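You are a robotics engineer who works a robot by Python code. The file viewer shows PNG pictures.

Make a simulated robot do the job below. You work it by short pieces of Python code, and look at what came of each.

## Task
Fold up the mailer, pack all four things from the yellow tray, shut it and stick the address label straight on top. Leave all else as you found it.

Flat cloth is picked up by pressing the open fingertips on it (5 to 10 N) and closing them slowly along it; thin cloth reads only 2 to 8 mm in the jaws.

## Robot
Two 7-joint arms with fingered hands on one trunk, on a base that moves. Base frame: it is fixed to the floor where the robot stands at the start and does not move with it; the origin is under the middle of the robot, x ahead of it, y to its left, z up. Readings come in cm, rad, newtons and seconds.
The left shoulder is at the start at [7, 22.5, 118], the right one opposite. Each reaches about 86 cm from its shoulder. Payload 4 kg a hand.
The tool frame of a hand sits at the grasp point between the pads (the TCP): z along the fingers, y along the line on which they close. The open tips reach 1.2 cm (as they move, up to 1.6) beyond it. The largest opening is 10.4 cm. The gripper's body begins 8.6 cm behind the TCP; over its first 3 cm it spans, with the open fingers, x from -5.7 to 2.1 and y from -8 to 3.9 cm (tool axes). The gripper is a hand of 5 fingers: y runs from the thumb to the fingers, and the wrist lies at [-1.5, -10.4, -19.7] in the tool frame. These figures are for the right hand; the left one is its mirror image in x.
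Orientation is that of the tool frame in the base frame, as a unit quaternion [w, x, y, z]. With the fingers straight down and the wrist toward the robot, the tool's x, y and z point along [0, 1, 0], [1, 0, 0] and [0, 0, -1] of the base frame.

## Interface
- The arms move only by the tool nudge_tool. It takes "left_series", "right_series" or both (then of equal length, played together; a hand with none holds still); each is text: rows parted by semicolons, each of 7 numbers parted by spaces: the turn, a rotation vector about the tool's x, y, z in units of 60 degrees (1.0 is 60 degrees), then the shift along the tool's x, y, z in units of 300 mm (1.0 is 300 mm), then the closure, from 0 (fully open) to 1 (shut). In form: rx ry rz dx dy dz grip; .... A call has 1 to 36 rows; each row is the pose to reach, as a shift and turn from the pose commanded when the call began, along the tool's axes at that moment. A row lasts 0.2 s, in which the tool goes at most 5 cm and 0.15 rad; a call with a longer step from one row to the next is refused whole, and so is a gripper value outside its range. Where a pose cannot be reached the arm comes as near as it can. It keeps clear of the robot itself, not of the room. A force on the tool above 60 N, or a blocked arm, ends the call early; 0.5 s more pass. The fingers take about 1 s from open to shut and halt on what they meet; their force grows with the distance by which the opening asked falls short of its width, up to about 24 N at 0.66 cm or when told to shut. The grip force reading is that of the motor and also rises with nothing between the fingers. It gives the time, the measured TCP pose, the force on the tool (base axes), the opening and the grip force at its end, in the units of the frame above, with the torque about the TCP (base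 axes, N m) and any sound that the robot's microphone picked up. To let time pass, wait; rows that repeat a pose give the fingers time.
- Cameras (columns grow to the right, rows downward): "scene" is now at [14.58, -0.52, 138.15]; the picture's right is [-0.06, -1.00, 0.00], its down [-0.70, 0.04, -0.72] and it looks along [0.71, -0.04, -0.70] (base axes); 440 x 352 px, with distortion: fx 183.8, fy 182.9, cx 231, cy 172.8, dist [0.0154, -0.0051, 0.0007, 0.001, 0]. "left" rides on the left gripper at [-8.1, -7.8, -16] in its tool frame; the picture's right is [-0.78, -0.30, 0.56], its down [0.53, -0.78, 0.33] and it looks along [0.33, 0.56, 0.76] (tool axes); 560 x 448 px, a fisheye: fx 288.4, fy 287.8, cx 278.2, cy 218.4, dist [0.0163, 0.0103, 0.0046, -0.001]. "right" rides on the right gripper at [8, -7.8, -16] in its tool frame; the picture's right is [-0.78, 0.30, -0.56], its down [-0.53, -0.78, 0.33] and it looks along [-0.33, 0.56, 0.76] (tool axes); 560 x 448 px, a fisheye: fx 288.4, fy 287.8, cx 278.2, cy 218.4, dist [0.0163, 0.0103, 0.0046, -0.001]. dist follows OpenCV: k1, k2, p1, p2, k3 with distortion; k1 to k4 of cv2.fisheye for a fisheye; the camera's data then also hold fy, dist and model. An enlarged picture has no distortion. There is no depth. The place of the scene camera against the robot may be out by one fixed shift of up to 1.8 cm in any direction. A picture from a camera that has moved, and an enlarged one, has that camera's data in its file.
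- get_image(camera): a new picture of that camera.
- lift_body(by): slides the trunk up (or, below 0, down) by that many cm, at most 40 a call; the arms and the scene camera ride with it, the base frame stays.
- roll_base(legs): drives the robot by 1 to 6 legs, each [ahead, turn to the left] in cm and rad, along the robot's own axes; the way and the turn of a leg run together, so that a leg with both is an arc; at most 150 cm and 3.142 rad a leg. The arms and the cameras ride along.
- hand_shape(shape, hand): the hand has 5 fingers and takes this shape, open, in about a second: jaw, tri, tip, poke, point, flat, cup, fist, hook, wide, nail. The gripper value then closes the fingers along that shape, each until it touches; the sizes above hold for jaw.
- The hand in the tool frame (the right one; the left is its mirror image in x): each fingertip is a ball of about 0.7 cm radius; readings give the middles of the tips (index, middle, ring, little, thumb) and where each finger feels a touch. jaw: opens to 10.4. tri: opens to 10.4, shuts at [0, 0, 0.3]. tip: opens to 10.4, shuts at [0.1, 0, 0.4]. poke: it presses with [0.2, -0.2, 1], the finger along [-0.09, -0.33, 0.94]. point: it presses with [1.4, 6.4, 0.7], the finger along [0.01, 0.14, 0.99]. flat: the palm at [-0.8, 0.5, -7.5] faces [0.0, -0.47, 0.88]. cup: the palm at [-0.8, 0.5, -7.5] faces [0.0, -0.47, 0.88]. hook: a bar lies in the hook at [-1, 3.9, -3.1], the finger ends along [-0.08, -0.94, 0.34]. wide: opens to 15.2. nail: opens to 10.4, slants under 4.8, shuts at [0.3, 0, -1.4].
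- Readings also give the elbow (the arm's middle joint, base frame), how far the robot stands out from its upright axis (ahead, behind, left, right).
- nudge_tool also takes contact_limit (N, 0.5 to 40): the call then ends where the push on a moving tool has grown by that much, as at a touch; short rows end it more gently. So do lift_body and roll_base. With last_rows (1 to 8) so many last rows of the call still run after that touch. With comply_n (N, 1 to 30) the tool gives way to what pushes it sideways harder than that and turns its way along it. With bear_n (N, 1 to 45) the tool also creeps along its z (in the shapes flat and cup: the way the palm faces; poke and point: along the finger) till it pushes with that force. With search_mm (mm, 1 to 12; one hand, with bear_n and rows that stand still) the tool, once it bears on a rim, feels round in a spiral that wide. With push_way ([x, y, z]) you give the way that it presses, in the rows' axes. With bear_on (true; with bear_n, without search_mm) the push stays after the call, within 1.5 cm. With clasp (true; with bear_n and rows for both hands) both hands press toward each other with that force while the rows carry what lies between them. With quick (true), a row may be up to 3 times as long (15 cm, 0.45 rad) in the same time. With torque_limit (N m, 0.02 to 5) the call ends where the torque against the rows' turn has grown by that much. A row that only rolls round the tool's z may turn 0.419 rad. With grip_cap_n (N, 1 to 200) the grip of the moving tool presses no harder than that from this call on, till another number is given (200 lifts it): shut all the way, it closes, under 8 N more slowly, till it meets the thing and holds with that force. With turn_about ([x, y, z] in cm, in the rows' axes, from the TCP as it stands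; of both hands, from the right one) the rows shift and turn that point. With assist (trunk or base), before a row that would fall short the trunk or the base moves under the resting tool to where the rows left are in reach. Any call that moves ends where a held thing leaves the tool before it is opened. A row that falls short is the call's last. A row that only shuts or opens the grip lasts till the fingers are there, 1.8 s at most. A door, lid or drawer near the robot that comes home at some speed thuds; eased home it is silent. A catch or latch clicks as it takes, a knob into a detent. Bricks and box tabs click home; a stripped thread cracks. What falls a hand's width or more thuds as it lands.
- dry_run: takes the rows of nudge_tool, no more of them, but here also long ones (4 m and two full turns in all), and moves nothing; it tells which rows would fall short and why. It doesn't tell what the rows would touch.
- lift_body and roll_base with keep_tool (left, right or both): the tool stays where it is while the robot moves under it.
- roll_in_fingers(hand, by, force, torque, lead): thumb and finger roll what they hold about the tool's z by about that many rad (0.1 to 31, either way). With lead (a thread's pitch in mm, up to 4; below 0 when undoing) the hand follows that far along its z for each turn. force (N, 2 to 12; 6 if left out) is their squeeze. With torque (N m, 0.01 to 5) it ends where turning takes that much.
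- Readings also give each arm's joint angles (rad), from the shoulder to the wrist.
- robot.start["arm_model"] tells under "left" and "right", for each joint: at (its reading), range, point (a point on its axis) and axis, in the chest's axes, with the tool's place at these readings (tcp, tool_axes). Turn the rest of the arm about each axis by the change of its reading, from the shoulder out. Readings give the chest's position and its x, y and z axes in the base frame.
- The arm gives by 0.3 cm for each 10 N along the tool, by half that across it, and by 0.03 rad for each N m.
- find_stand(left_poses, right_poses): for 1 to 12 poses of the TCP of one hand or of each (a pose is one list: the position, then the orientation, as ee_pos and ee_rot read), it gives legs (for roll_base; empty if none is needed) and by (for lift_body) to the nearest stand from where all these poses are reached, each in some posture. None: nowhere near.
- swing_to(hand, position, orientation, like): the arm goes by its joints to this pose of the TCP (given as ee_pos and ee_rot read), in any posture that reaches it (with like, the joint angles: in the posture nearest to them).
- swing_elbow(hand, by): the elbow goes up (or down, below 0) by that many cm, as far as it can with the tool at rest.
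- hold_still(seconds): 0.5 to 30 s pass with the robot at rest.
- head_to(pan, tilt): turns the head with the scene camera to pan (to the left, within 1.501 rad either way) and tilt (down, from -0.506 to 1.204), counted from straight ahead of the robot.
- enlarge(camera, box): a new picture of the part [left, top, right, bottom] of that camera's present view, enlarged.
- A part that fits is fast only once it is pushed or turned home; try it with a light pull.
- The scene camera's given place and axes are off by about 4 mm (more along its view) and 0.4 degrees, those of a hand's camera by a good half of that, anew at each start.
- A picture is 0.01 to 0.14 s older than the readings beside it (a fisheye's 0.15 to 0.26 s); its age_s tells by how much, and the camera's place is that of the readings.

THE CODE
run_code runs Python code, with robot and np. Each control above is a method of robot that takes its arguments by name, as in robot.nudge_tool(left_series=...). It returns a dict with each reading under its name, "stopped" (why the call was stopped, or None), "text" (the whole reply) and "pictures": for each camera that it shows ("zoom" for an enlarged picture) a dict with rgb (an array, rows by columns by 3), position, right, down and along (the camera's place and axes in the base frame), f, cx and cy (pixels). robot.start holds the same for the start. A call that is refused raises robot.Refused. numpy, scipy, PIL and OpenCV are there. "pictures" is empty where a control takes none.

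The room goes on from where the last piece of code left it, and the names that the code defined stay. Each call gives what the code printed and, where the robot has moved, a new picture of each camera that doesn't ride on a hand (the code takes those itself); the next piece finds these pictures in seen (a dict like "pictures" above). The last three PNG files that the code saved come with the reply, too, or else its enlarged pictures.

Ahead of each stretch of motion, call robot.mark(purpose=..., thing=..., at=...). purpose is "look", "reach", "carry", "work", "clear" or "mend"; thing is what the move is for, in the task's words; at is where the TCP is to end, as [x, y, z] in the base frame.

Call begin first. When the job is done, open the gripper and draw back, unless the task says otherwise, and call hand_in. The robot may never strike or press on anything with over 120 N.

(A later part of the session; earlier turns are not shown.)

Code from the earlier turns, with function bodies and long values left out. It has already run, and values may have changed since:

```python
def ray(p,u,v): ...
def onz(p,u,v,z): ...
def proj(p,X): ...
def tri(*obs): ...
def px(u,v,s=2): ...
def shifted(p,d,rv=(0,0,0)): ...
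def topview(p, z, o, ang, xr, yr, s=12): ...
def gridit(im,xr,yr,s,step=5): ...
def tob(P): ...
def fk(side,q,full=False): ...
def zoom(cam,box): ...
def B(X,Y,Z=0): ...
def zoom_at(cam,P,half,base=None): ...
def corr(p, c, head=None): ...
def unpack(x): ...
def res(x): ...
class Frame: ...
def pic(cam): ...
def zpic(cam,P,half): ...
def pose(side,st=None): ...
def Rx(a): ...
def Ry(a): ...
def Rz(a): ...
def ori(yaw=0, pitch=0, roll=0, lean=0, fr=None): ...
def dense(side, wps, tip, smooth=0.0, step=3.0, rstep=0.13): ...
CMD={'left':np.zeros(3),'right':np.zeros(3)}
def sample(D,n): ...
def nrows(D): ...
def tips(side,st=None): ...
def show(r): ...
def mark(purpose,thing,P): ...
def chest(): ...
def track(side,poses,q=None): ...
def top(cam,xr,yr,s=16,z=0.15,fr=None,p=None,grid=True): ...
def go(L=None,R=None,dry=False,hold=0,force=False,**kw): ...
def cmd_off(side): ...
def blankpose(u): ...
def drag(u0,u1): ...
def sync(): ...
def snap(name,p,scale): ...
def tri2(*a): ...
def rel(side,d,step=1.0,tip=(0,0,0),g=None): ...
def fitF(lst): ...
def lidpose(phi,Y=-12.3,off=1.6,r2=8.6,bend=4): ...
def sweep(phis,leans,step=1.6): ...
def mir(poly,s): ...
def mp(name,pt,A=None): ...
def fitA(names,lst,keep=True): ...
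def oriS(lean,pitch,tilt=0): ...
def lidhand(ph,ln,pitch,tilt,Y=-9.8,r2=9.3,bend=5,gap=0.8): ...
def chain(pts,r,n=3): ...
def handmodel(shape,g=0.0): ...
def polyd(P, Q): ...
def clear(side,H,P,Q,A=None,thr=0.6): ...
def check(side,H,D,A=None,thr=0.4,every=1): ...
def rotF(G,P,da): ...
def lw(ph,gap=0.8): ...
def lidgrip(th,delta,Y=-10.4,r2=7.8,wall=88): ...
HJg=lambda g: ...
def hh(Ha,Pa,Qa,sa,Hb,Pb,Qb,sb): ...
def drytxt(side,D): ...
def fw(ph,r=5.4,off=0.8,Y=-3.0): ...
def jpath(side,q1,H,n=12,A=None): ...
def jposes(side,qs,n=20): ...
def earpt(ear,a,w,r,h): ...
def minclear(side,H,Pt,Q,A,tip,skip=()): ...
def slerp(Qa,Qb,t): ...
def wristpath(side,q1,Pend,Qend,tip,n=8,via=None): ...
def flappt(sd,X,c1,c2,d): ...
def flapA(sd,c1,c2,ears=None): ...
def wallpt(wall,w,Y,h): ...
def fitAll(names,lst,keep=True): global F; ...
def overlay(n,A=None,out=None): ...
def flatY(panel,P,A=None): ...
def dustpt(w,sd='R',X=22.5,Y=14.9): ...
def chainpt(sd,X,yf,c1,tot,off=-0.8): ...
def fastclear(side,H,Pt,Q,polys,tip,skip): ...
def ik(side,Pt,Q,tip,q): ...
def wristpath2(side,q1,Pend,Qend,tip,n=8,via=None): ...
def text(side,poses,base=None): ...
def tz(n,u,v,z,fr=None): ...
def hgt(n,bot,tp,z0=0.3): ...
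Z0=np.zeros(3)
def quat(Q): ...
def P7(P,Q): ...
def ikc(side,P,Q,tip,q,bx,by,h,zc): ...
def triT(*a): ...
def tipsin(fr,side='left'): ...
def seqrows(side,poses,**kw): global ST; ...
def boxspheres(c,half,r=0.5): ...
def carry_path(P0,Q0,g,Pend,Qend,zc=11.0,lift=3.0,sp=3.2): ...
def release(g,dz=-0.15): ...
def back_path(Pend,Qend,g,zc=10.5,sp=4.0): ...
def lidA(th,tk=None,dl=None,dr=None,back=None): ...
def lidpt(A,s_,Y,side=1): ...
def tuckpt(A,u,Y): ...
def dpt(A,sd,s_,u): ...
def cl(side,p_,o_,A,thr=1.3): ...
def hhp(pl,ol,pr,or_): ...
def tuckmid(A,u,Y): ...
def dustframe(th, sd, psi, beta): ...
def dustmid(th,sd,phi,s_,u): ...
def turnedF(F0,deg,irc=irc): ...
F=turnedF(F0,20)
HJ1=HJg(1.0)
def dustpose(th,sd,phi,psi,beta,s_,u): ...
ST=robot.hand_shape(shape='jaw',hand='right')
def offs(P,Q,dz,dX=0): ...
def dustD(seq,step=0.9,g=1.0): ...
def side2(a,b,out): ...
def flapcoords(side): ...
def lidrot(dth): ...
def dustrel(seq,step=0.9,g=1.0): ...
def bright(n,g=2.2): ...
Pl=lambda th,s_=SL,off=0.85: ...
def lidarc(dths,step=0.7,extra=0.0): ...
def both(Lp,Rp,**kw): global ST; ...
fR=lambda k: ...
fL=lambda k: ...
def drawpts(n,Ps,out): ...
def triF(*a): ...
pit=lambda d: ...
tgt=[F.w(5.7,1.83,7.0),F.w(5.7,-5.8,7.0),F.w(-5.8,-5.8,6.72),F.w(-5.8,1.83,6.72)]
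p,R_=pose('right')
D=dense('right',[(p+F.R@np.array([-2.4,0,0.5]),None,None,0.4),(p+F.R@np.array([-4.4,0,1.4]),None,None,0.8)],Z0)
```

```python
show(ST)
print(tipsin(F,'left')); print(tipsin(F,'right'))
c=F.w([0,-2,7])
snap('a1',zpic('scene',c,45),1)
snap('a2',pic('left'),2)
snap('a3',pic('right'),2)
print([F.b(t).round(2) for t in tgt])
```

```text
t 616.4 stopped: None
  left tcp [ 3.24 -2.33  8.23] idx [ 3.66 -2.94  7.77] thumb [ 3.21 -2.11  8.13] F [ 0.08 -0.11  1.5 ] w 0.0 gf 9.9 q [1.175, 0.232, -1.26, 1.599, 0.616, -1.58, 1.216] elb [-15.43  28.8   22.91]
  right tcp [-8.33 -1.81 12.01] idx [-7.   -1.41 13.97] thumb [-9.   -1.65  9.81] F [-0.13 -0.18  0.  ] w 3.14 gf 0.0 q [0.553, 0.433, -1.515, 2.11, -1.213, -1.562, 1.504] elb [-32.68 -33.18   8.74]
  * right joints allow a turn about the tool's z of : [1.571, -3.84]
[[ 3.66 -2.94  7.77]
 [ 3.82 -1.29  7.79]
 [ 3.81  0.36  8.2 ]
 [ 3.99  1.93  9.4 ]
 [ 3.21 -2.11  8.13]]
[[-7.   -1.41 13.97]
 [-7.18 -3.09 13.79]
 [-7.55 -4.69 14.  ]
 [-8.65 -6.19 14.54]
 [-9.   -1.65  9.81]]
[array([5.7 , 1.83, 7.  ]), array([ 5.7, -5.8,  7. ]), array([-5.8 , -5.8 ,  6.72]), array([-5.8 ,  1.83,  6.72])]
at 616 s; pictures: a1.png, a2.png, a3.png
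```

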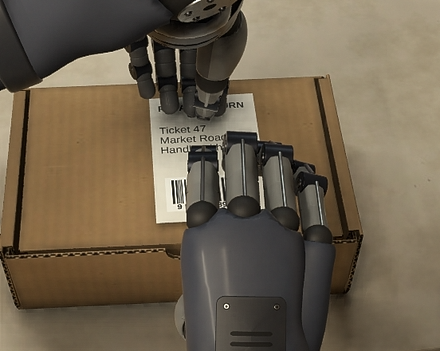

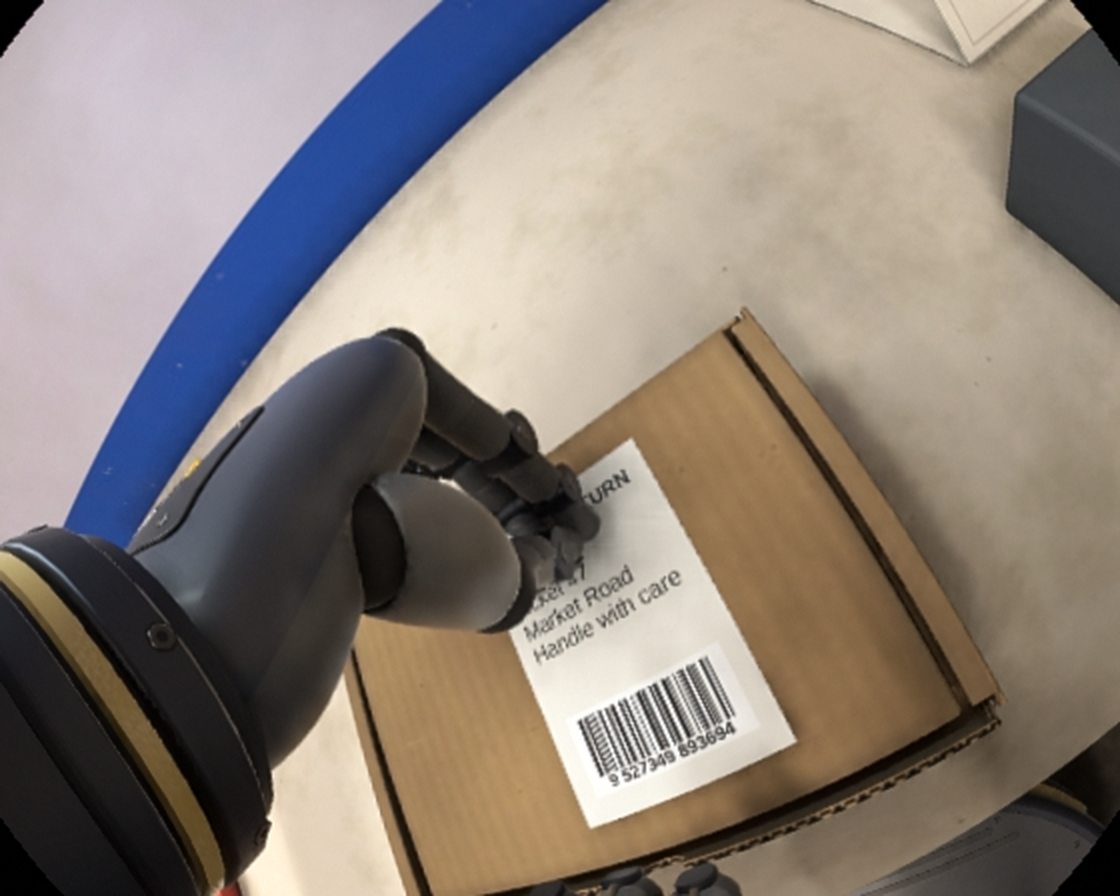

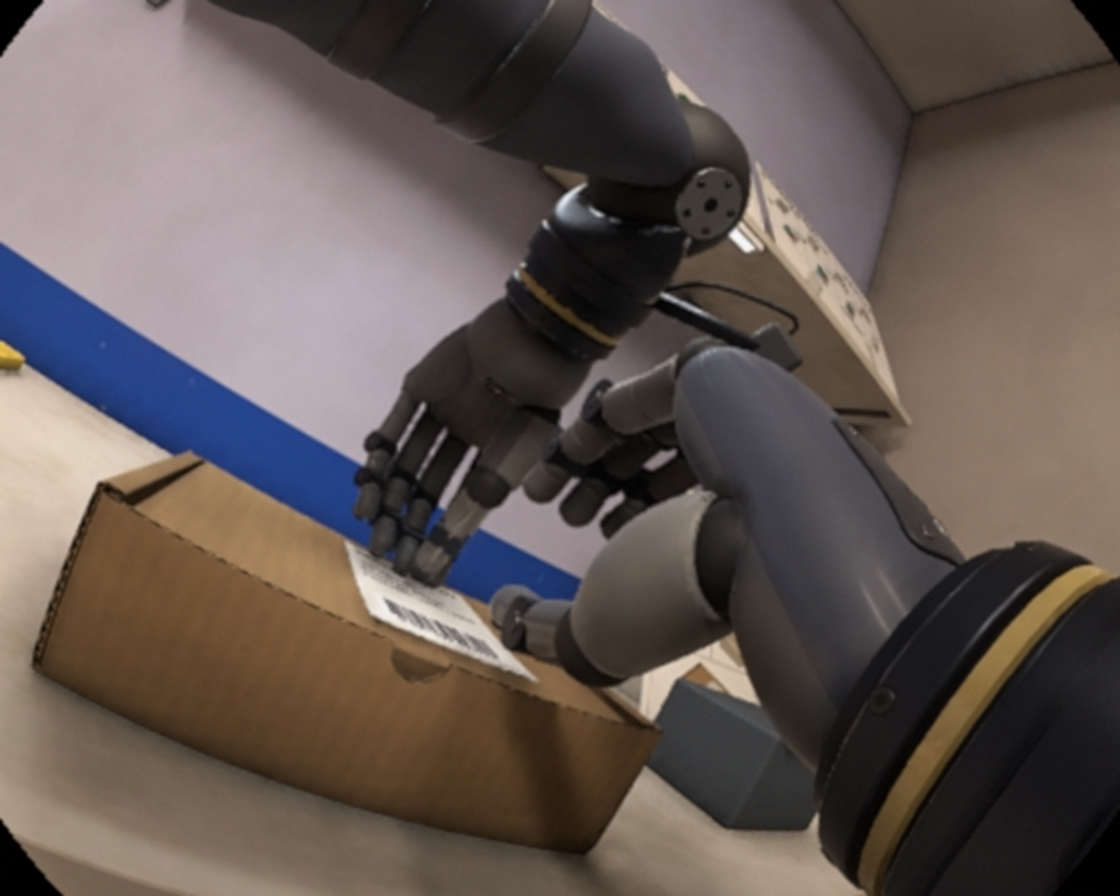

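```python
pL,QL=pose('left'); pR,QR=pose('right')
DL=dense('left',[(F.w([3.0,-2.33,9.2]),None,1.0,1.0),(F.w([0.0,-2.1,9.2]),None,1.0,1.5),(F.w([-0.3,-2.1,8.5]),None,1.0,0.7)],(0,0,0))
DR=dense('right',[(F.w([-10.5,-8,13.5]),None,0.55,3.0),(F.w([-12,-22,15]),None,0.0,3.5)],(0,0,0))
ps=go(DL,DR,dry=True)
for a,b in zip(ps['left'],ps['right']):
    print(F.b(a[0]).round(1),F.b(b[0]).round(1),round(b[2],2),hh(HJ1,a[0],a[1],'left',HJg(b[2]),b[0],b[1],'right'))
check('right',HJg,DR,thr=1.0)
```

```text
8 rows: every row is in reach
  end left q [ 1.25  0.28 -1.38  1.74  0.69 -1.6   1.37] elb [-14.87  30.29  24.82] wr [-9.72 -0.1  28.69] maxerr 5.1758783159291486e-14
  end right q [ 0.32  1.19 -1.27  2.45 -1.24 -1.35  1.89] elb [-45.36 -50.19  21.5 ] wr [-34.32 -22.27  13.53] maxerr 4.322062729257126e-14
[ 3.2 -2.3  8.5] [-8.8 -3.1 12.3] 0.67 (5.4, 'wrist', 'idx')
[ 3.  -2.3  9.1] [-9.6 -5.5 12.9] 0.61 (6.4, 'wrist', 'idx')
[ 2.3 -2.3  9.2] [-10.5  -8.   13.5] 0.55 (7.2, 'wrist', 'idx')
[ 1.4 -2.2  9.2] [-10.8 -11.1  13.8] 0.43 (6.6, 'cam', 'idx')
[ 0.6 -2.1  9.2] [-11.2 -14.2  14.2] 0.31 (6.4, 'cam', 'idx')
[-0.1 -2.1  9.1] [-11.5 -17.3  14.5] 0.18 (7.3, 'cam', 'idx')
[-0.2 -2.1  8.7] [-11.8 -20.4  14.8] 0.06 (9.1, 'cam', 'idx')
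[-0.3 -2.1  8.5] [-12. -22.  15.] 0.0 (10.2, 'cam', 'idx')
at 616 s; pictures: scene
```

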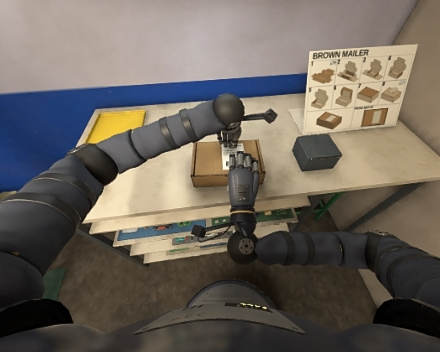

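```python
DL=dense('left',[(F.w([3.0,-2.33,9.2]),None,1.0,1.0),(F.w([0.0,-2.1,9.2]),None,1.0,1.5),(F.w([-0.3,-2.1,8.5]),None,1.0,0.7)],(0,0,0))
DR=dense('right',[(F.w([-10.3,-8,13.5]),None,0.55,3.0),(F.w([-10.8,-22,15.5]),None,0.0,3.5)],(0,0,0))
mark('work','address label: press its middle down',F.w([-0.3,-2.1,7.7]))
go(DL,DR)
CMD['left']=np.zeros(3); CMD['right']=np.zeros(3)
go(rel('left',[0,0,-1.1],0.3),contact_limit=8)
print(tipsin(F,'left'))
snap('a2',pic('left'),2)
snap('a3',zpic('right',F.w([-2,-2,7]),90),1)
```

```text
t 619.1 stopped: None
  left tcp [-0.16 -2.16  8.38] idx [ 0.26 -2.77  7.92] thumb [-0.19 -1.94  8.28] F [ 0.   -0.61  0.3 ] w 0.0 gf 9.9 q [1.15, 0.257, -1.262, 1.735, 0.602, -1.663, 1.283] elb [-15.85  29.93  21.77]
  right tcp [-10.77 -22.18  15.24] idx [ -8.15 -21.97  20.37] thumb [-13.1  -21.77   9.84] F [ 0.79 -0.13  0.2 ] w 9.56 gf 0.1 q [0.539, 1.194, -1.461, 2.433, -1.183, -1.401, 1.915] elb [-42.94 -50.03  23.24]
  * left joints allow a turn about the tool's z of : [2.967, -2.094]
  * right joints allow a turn about the tool's z of : [2.269, -1.396]
t 620.8 stopped: stopped in row 5 (left hand): the force on the tool changed by as much as was asked; the commanded pose now lies on the row's line, as far along as the tool got
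  left tcp [-0.04 -2.24  8.08] idx [ 0.38 -2.86  7.62] thumb [-0.07 -2.02  7.98] F [-0.11 -0.69  0.6 ] w 0.0 gf 10.3 q [1.14, 0.258, -1.265, 1.735, 0.588, -1.653, 1.285] elb [-15.84  29.57  21.8 ]
  right tcp [-10.8  -22.17  15.25] idx [ -8.18 -21.97  20.38] thumb [-13.13 -21.77   9.85] F [-0.28 -0.46 -0.1 ] w 9.56 gf 0.0 q [0.539, 1.194, -1.459, 2.433, -1.183, -1.401, 1.915] elb [-42.94 -50.03  23.24]
  * left joints allow a turn about the tool's z of : [2.967, -2.094]
  * stopped in row 5 (left hand) : the force on the tool changed by as much as was asked; the commanded pose now lies on the row's line, as far along as the tool got
[[ 0.38 -2.86  7.62]
 [ 0.55 -1.2   7.64]
 [ 0.54  0.45  8.04]
 [ 0.71  2.03  9.23]
 [-0.07 -2.02  7.98]]
at 622 s; pictures: scene, a2.png, a3.png
```

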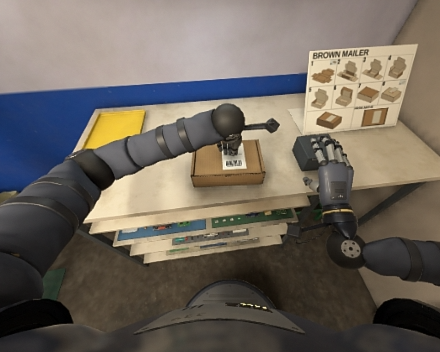

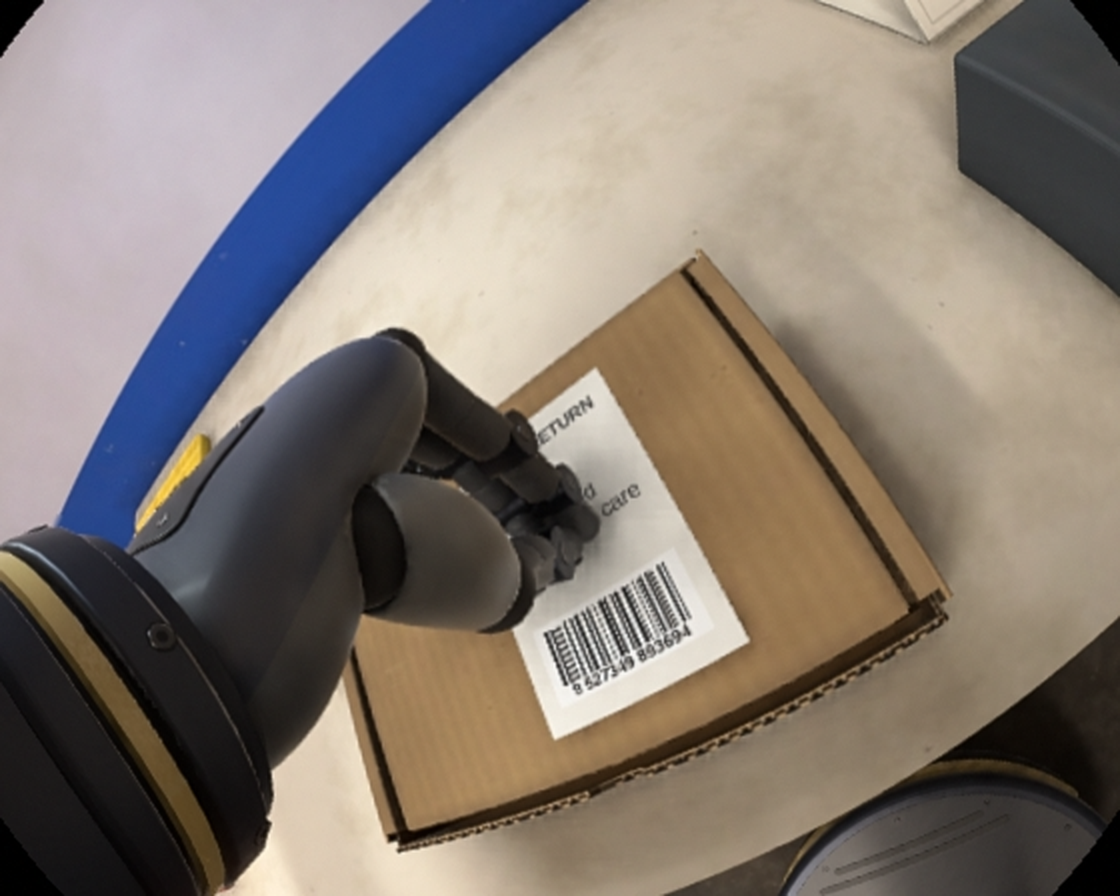

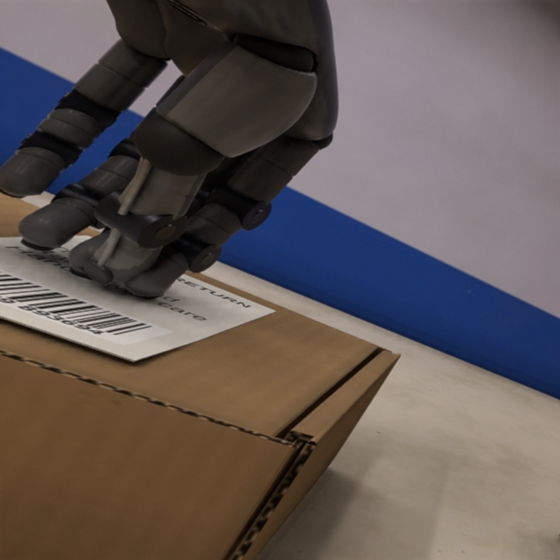

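```python
CMD['left']=np.zeros(3)
mark('work','address label: press its near end down',F.w([-4.3,-2.2,7.8]))
DL=dense('left',[(F.w([-0.3,-2.2,9.1]),None,1.0,1.0),(F.w([-4.1,-2.2,9.1]),None,1.0,1.5),(F.w([-4.4,-2.2,8.15]),None,1.0,0.6)],(0,0,0))
go(DL)
p,Q=pose('left')
seqrows('left',[(p,Q,1.0)]*7,bear_n=10)
print(tipsin(F,'left'))
snap('a2',pic('left'),2)
snap('a3',zpic('right',F.w([-2,-2,7]),75),1)
```

```text
t 623.2 stopped: None
  left tcp [-4.56 -2.22  8.22] idx [-4.14 -2.83  7.76] thumb [-4.59 -2.    8.12] F [ 0.11  0.69 -0.3 ] w 0.0 gf 9.5 q [1.103, 0.267, -1.272, 1.881, 0.572, -1.758, 1.365] elb [-16.58  29.75  20.56]
  right tcp [-10.77 -22.18  15.24] idx [ -8.15 -21.97  20.37] thumb [-13.1  -21.77   9.84] F [ 0.54 -0.39  0.1 ] w 9.56 gf 0.0 q [0.539, 1.194, -1.461, 2.433, -1.183, -1.401, 1.915] elb [-42.94 -50.03  23.24]
  * left joints allow a turn about the tool's z of : [4.014, -1.745]
t 624.9 stopped: None
  left tcp [-4.47 -2.16  7.96] idx [-4.11 -2.75  7.63] thumb [-4.5  -1.94  7.86] F [ 1.09 -0.17  9.2 ] w 0.0 gf 9.8 q [1.096, 0.271, -1.276, 1.883, 0.56, -1.747, 1.367] elb [-16.43  30.01  20.31]
  right tcp [-10.75 -22.09  15.33] idx [ -8.14 -21.87  20.46] thumb [-13.08 -21.69   9.92] F [0.21 0.68 0.  ] w 9.56 gf 0.0 q [0.539, 1.194, -1.461, 2.431, -1.183, -1.401, 1.915] elb [-42.94 -50.03  23.24]
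  * left_mean force : [1.37, 0.26, 7.86]
  * right_mean force : [0.35, -0.18, -0.01]
  * left joints allow a turn about the tool's z of : [4.014, -1.745]
[[-4.11 -2.75  7.63]
 [-3.89 -1.12  7.51]
 [-3.9   0.54  7.9 ]
 [-3.72  2.12  9.09]
 [-4.5  -1.94  7.86]]
at 626 s; pictures: scene, a2.png, a3.png
```

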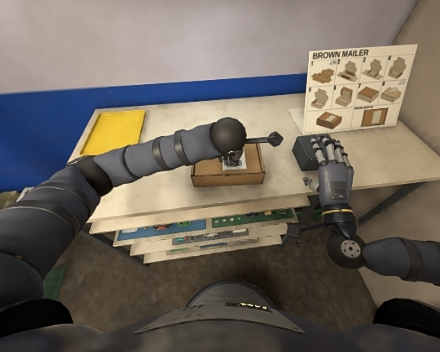

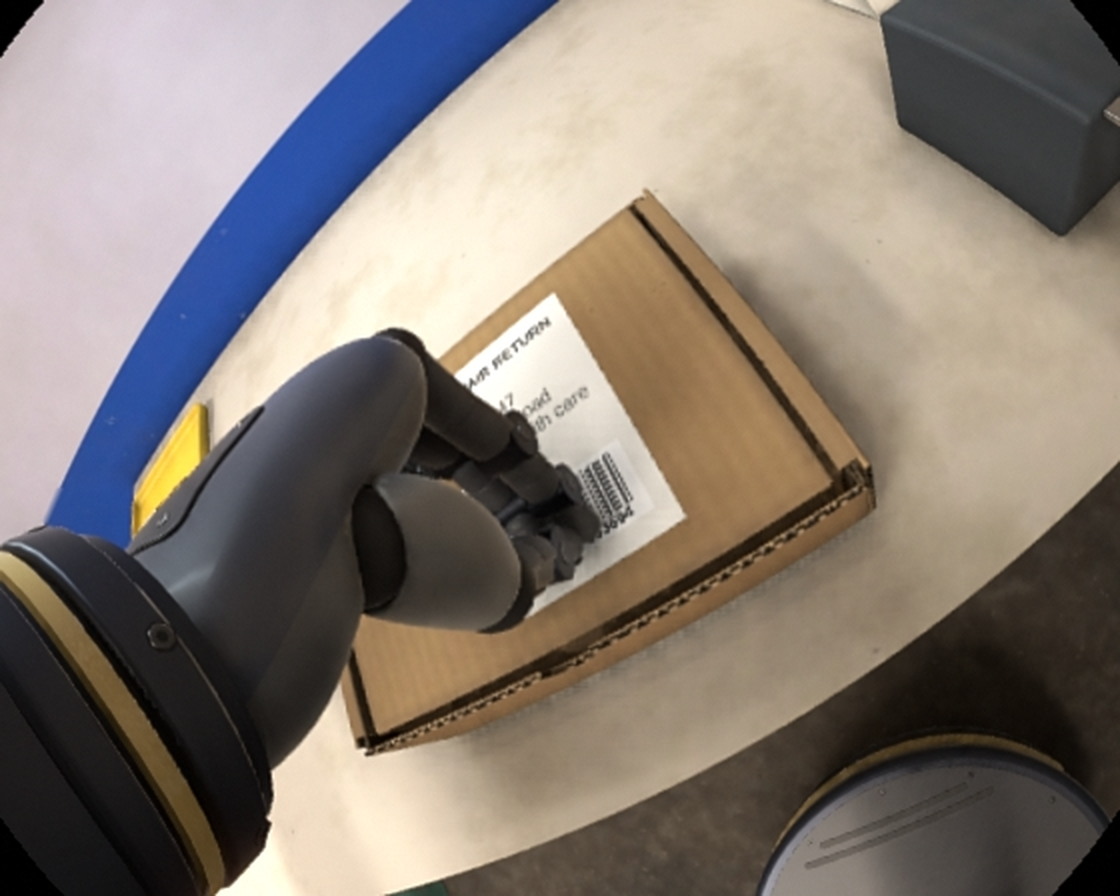

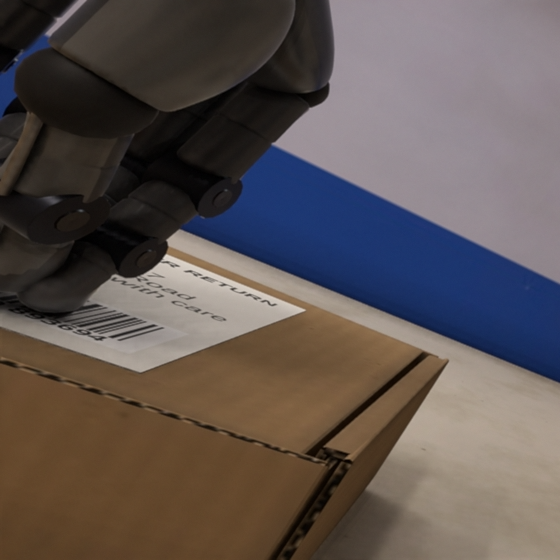

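```python
CMD['left']=np.zeros(3)
mark('clear','address label',F.w([-4.4,-2.2,10.5]))
go(rel('left',[0,0,2.5],1.2))
snap('a1',zpic('left',F.w([0,-2,7]),100),1.5)
snap('a2',zpic('right',F.w([-2,-2,7]),60),1.5)
snap('a3',zpic('right',F.w([4,-4,7]),47),1.5)
```

```text
t 626.6 stopped: None
  left tcp [-4.63 -2.21  9.83] idx [-4.21 -2.82  9.42] thumb [-4.66 -1.98  9.73] F [-0.1  -0.59  0.3 ] w 0.0 gf 9.3 q [1.124, 0.257, -1.248, 1.892, 0.592, -1.794, 1.354] elb [-15.94  29.73  21.19]
  right tcp [-10.7  -22.17  15.33] idx [ -8.08 -21.95  20.45] thumb [-13.04 -21.77   9.93] F [-1.07  0.27  0.6 ] w 9.56 gf 0.2 q [0.539, 1.196, -1.459, 2.433, -1.183, -1.401, 1.915] elb [-42.94 -50.03  23.24]
  * left joints allow a turn about the tool's z of : [4.014, -1.745]
at 628 s; pictures: scene, a1.png, a2.png, a3.png
```

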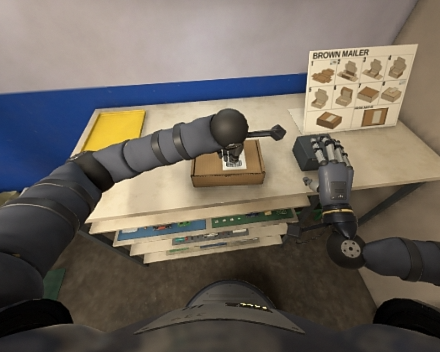

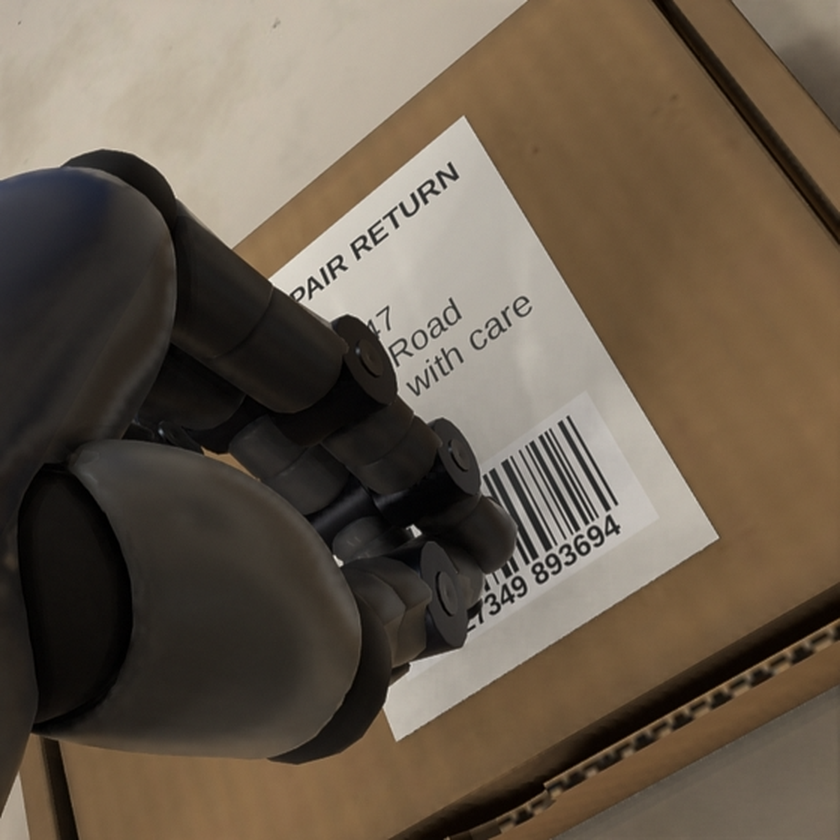

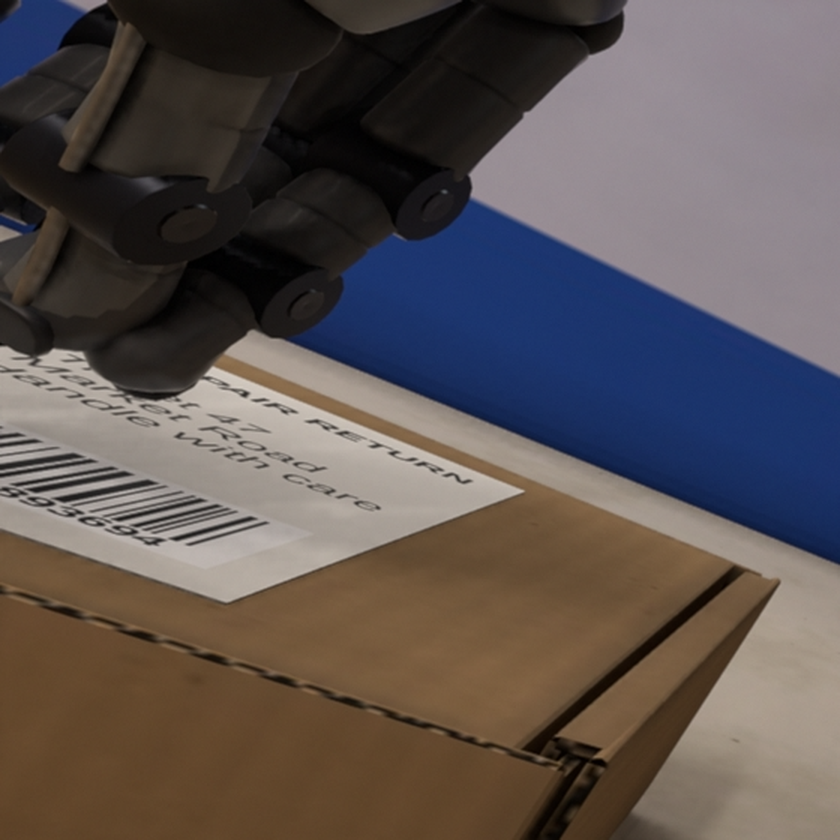

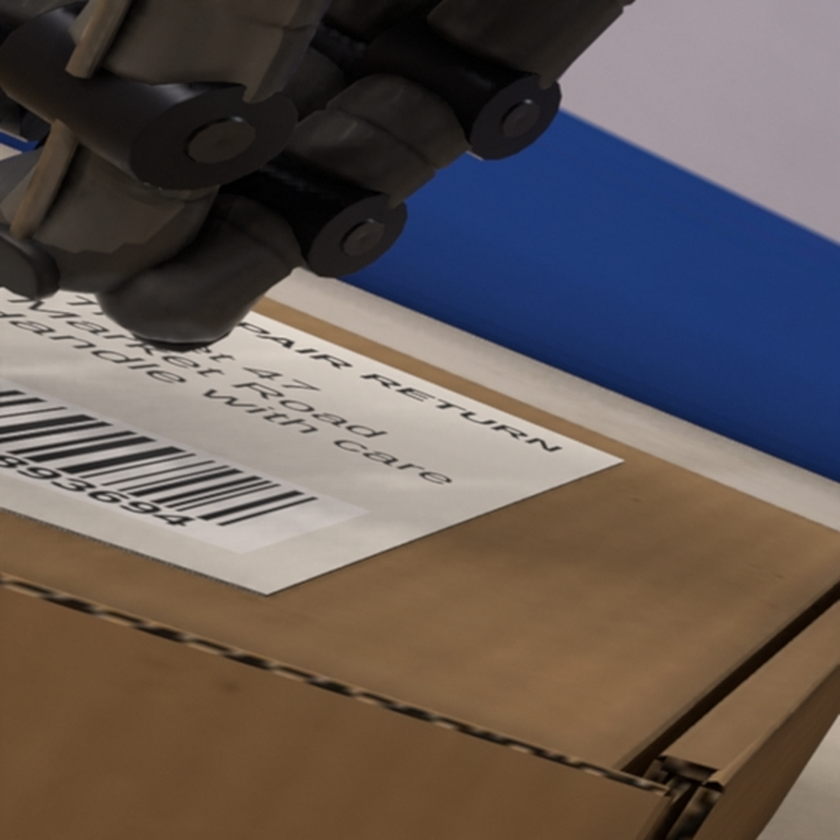

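```python
CMD['left']=np.zeros(3)
mark('work','address label: press its middle firmly',F.w([-0.4,-2.2,7.9]))
DL=dense('left',[(F.w([-0.9,-2.2,9.3]),None,1.0,1.6),(F.w([-0.5,-2.2,8.1]),None,1.0,0.6)],(0,0,0))
go(DL)
p,Q=pose('left')
seqrows('left',[(p,Q,1.0)]*7,bear_n=11)
print(tipsin(F,'left'))
# plan the retreat
DL=dense('left',[(F.w([-0.5,-2.2,11]),None,1.0,1.5),(F.w([-2,6,17]),None,0.5,3.5),(F.w([-5,20,20]),None,0.0,4.0)],(0,0,0))
DR=dense('right',[(F.w([-10.8,-23,21]),None,0.0,3.0)],(0,0,0))
go(DL,None,dry=True)
go(None,DR,dry=True)
check('left',HJg,DL,thr=1.0)
```

```text
t 629.6 stopped: None
  left tcp [-0.4  -2.04  8.11] idx [ 0.03 -2.66  7.7 ] thumb [-0.42 -1.82  8.01] F [-0.12  0.53 -0.1 ] w 0.0 gf 9.8 q [1.122, 0.253, -1.244, 1.744, 0.574, -1.676, 1.271] elb [-16.14  29.47  21.17]
  right tcp [-10.71 -22.14  15.32] idx [ -8.09 -21.93  20.44] thumb [-13.05 -21.74   9.92] F [-0.53 -0.12  0.  ] w 9.56 gf 0.0 q [0.539, 1.194, -1.461, 2.433, -1.183, -1.401, 1.915] elb [-42.94 -50.03  23.24]
  * left joints allow a turn about the tool's z of : [2.967, -2.269]
t 631.2 stopped: None
  left tcp [-0.36 -2.2   7.98] idx [ 0.03 -2.89  7.62] thumb [-0.38 -1.98  7.88] F [ 1.72  1.24 11.6 ] w 0.0 gf 10.3 q [1.117, 0.255, -1.244, 1.745, 0.562, -1.667, 1.272] elb [-16.14  29.49  20.87]
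  right tcp [-10.87 -22.07  15.35] idx [ -8.26 -21.85  20.48] thumb [-13.2  -21.67   9.94] F [-0.61 -0.   -0.4 ] w 9.56 gf 0.2 q [0.539, 1.194, -1.461, 2.431, -1.183, -1.401, 1.915] elb [-42.94 -50.03  23.24]
  * left_mean force : [0.57, 1.16, 9.27]
  * right_mean force : [0.01, -0.03, 0.19]
  * left joints allow a turn about the tool's z of : [2.967, -2.269]
[[ 0.03 -2.89  7.62]
 [ 0.23 -1.16  7.54]
 [ 0.22  0.5   7.93]
 [ 0.38  2.07  9.13]
 [-0.38 -1.98  7.88]]
10 rows: every row is in reach
  end left q [ 1.38  0.99 -1.16  2.22  1.07 -1.6   1.16] elb [-25.07  50.22  31.87] wr [-14.64  22.12  40.07] maxerr 2.825468520588513e-14
2 rows: right hand would fall short: row 2 (row 2: joint 4 at its end (1 is at the shoulder); short by 2.5 cm and 0.0 rad; the last pose is in reach with the trunk moved by 5.0 cm; with assist the robot looks for a place from which the rows are in reach)
  end right q [ 0.6   1.3  -1.35  2.51 -1.02 -1.36  1.85] elb [-44.16 -51.65  26.11] wr [-32.11 -24.08  18.4 ] maxerr 2.1900109191496995
 row 0 [('idx', 'lid', 0.9), ('mid', 'lid', 0.8)]
at 632 s; pictures: scene
```

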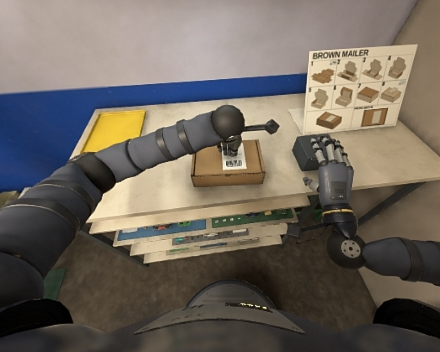

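```python
CMD['left']=np.zeros(3)
DL=dense('left',[(F.w([-0.5,-2.2,11.5]),None,1.0,1.6),(F.w([-2,6,17]),None,0.5,3.5),(F.w([-5,21,20]),None,0.0,4.0)],(0,0,0))
mark('clear','mailer',F.w([-5,21,20]))
go(DL)
snap('a1',zpic('scene',F.w([0,0,5]),45),2)
snap('a2',zpic('left',F.w([0,0,6]),130),1.5)
snap('a3',zpic('right',F.w([-3,-1,5]),125),1.5)
```

```text
t 634.3 stopped: None
  left tcp [-4.84 21.07 19.46] idx [ 0.54 20.22 18.81] thumb [-10.29  21.33  19.39] F [ 0.7  0.6 -1.2] w 9.8 gf 0.1 q [1.127, 0.934, -0.855, 2.222, 1.007, -1.731, 1.038] elb [-24.96  49.36  26.75]
  right tcp [-10.82 -22.1   15.18] idx [ -8.21 -21.87  20.31] thumb [-13.16 -21.71   9.78] F [ 0.12 -0.53  0.8 ] w 9.56 gf 0.0 q [0.543, 1.197, -1.457, 2.438, -1.178, -1.401, 1.911] elb [-43.11 -50.68  22.62]
  * left joints allow a turn about the tool's z of : [3.84, -2.269]
at 636 s; pictures: scene, a1.png, a2.png, a3.png
```

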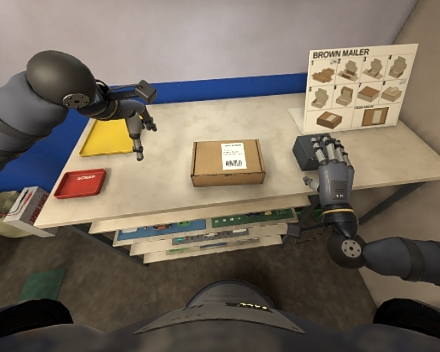

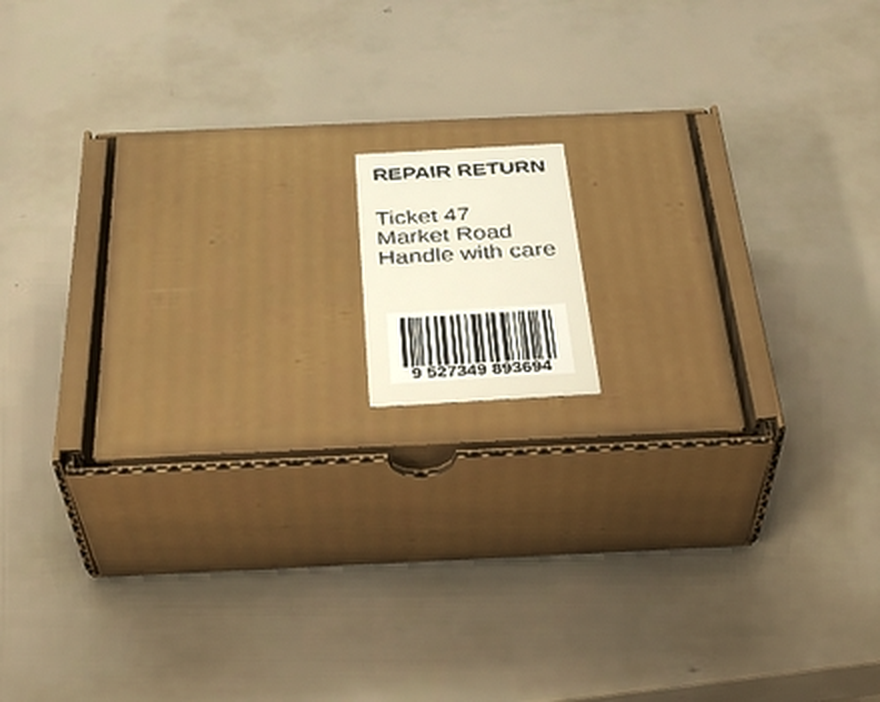

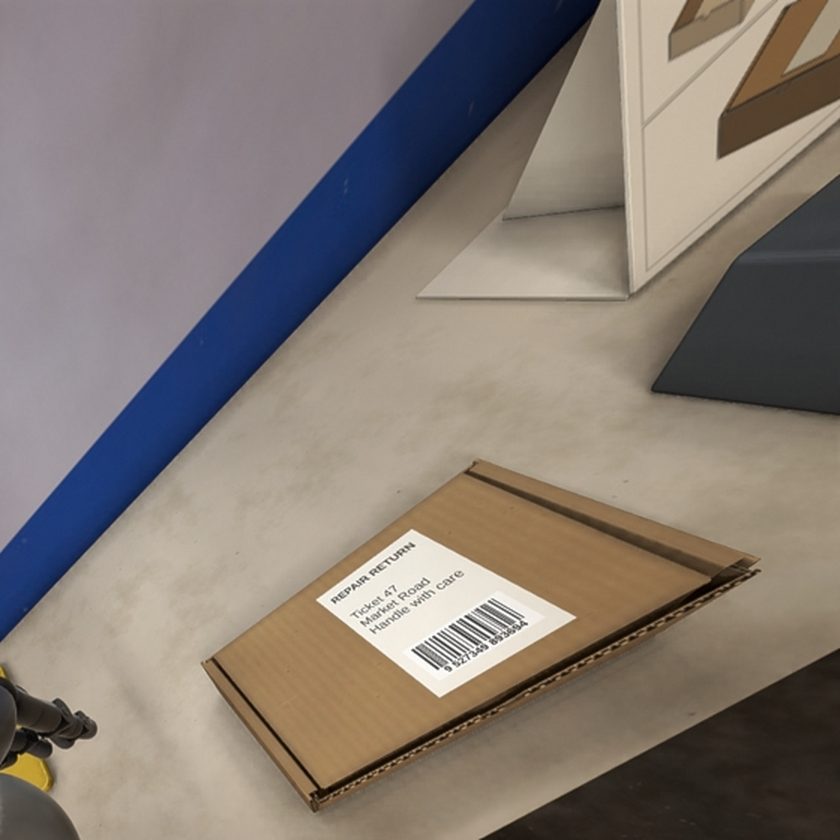

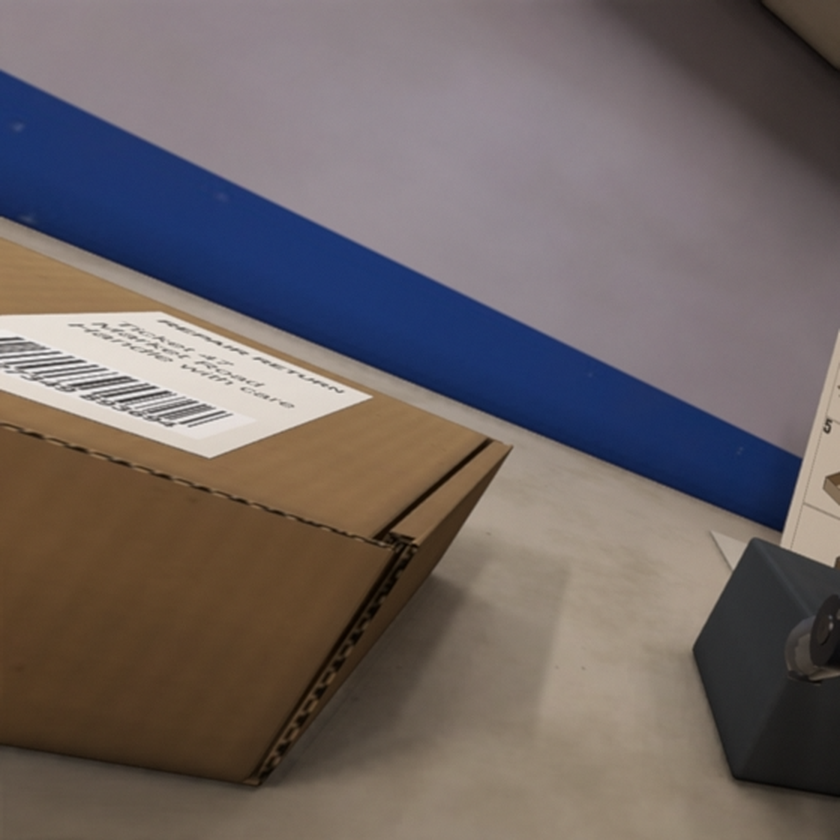

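```python
lab=[tz('a1',u,v,z,F) for u,v,z in[(356,153,7.0),(563,143,7.0),(602,393,6.75),(370,407,6.75)]]
lid=[tz('a1',u,v,z,F) for u,v,z in[(115,134,7.0),(686,112,7.0),(744,432,6.7),(94,460,6.7)]]
print(np.round(lab,2)); print(np.round(lid,2))
ang=lambda a,b: np.degrees(np.arctan2((b-a)[1],(b-a)[0]))
print('label',ang(lab[3],lab[0]),ang(lab[2],lab[1]),'lid',ang(lid[3],lid[0]),ang(lid[2],lid[1]))
from PIL import Image
for n,b in(('b1',[295,40,425,144]),('b2',[45,95,175,205])):
    im=robot.enlarge(camera='scene',box=b)['pictures']['zoom']['rgb']
    Image.fromarray(np.array(im,dtype=np.uint8)).resize((im.shape[1]*2,im.shape[0]*2),Image.LANCZOS).save(n+'.png')
im=robot.start['pictures']['scene']['rgb']
Image.fromarray(np.array(im,dtype=np.uint8)).resize((880,704),Image.LANCZOS).save('b3.png')
```

```text
[[ 5.63  1.74  7.  ]
 [ 5.68 -5.82  7.  ]
 [-5.8  -5.96  6.75]
 [-5.91  1.64  6.75]]
[[  7.16  10.52   7.  ]
 [  7.03 -10.53   7.  ]
 [ -7.64 -10.35   6.7 ]
 [ -7.47  10.48   6.7 ]]
label 0.49648479587175776 0.6986943829834698 lid 0.1566524586332715 -0.7029804227355804
at 638 s; pictures: b1.png, b2.png, b3.png
```

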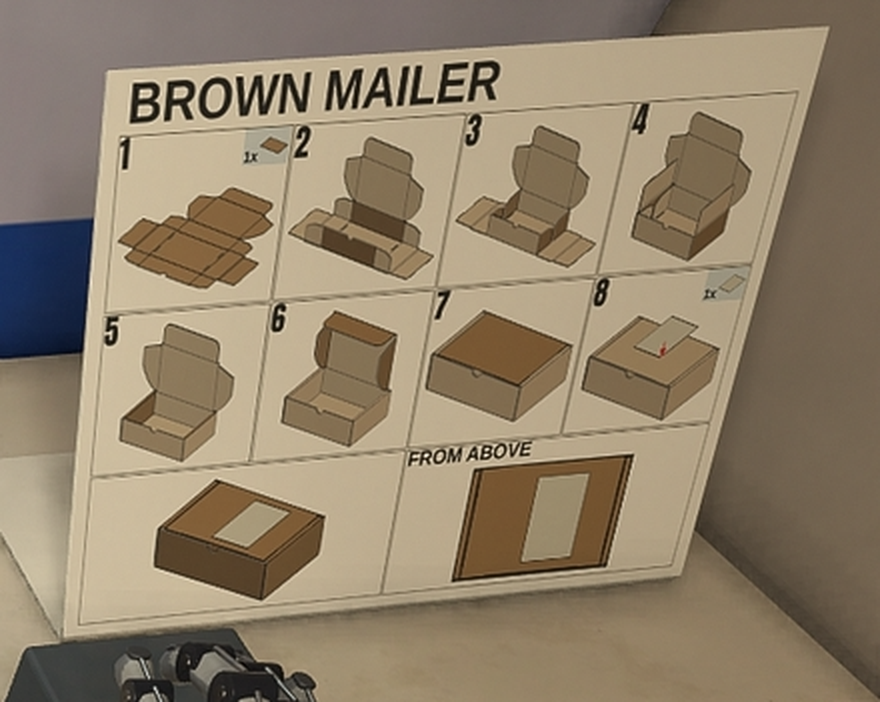

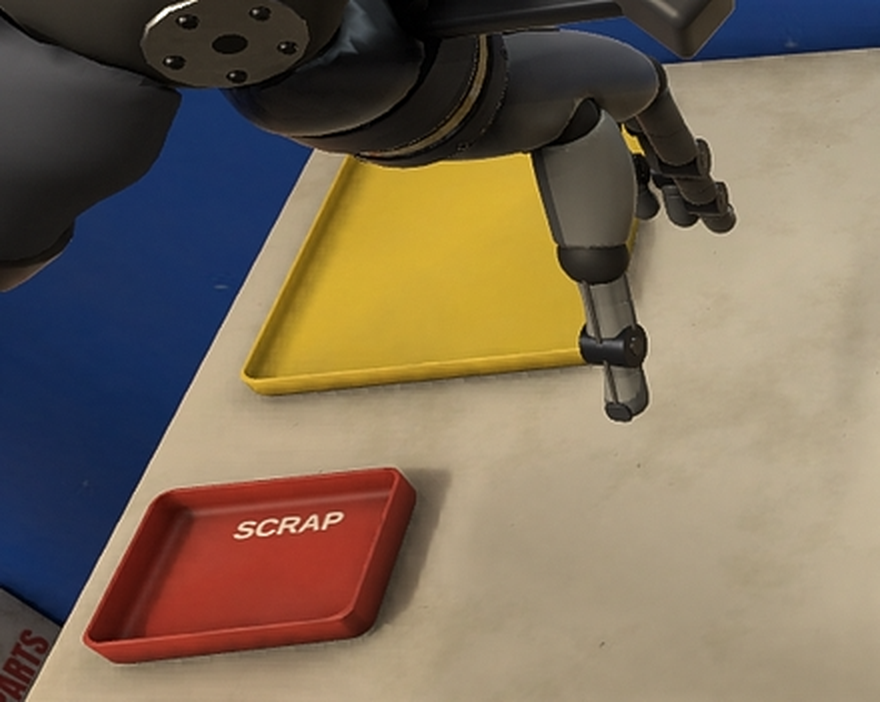

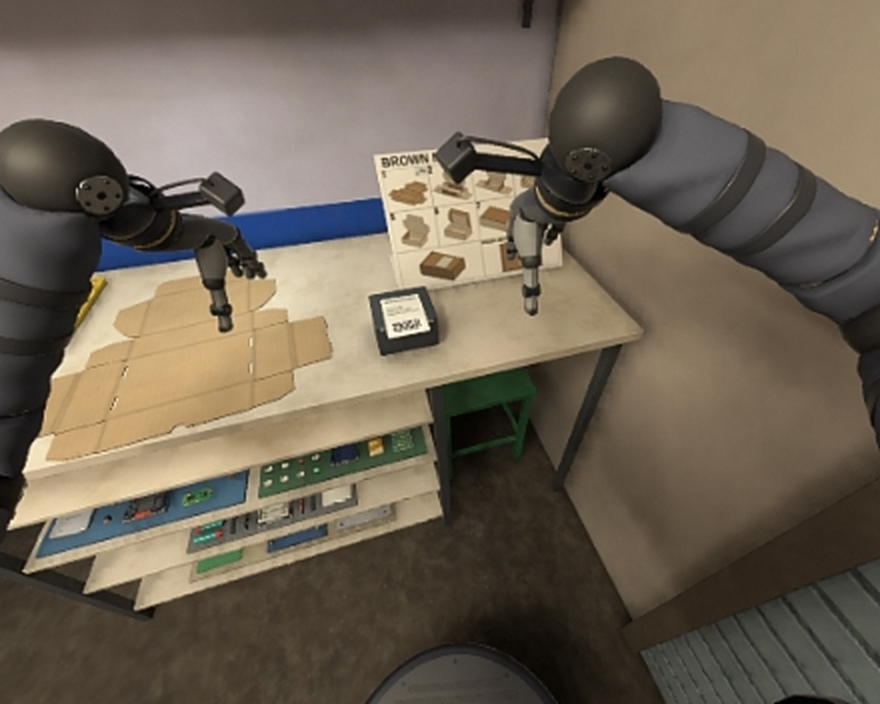

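Request:
hand_in()

```text
Handed in.
```

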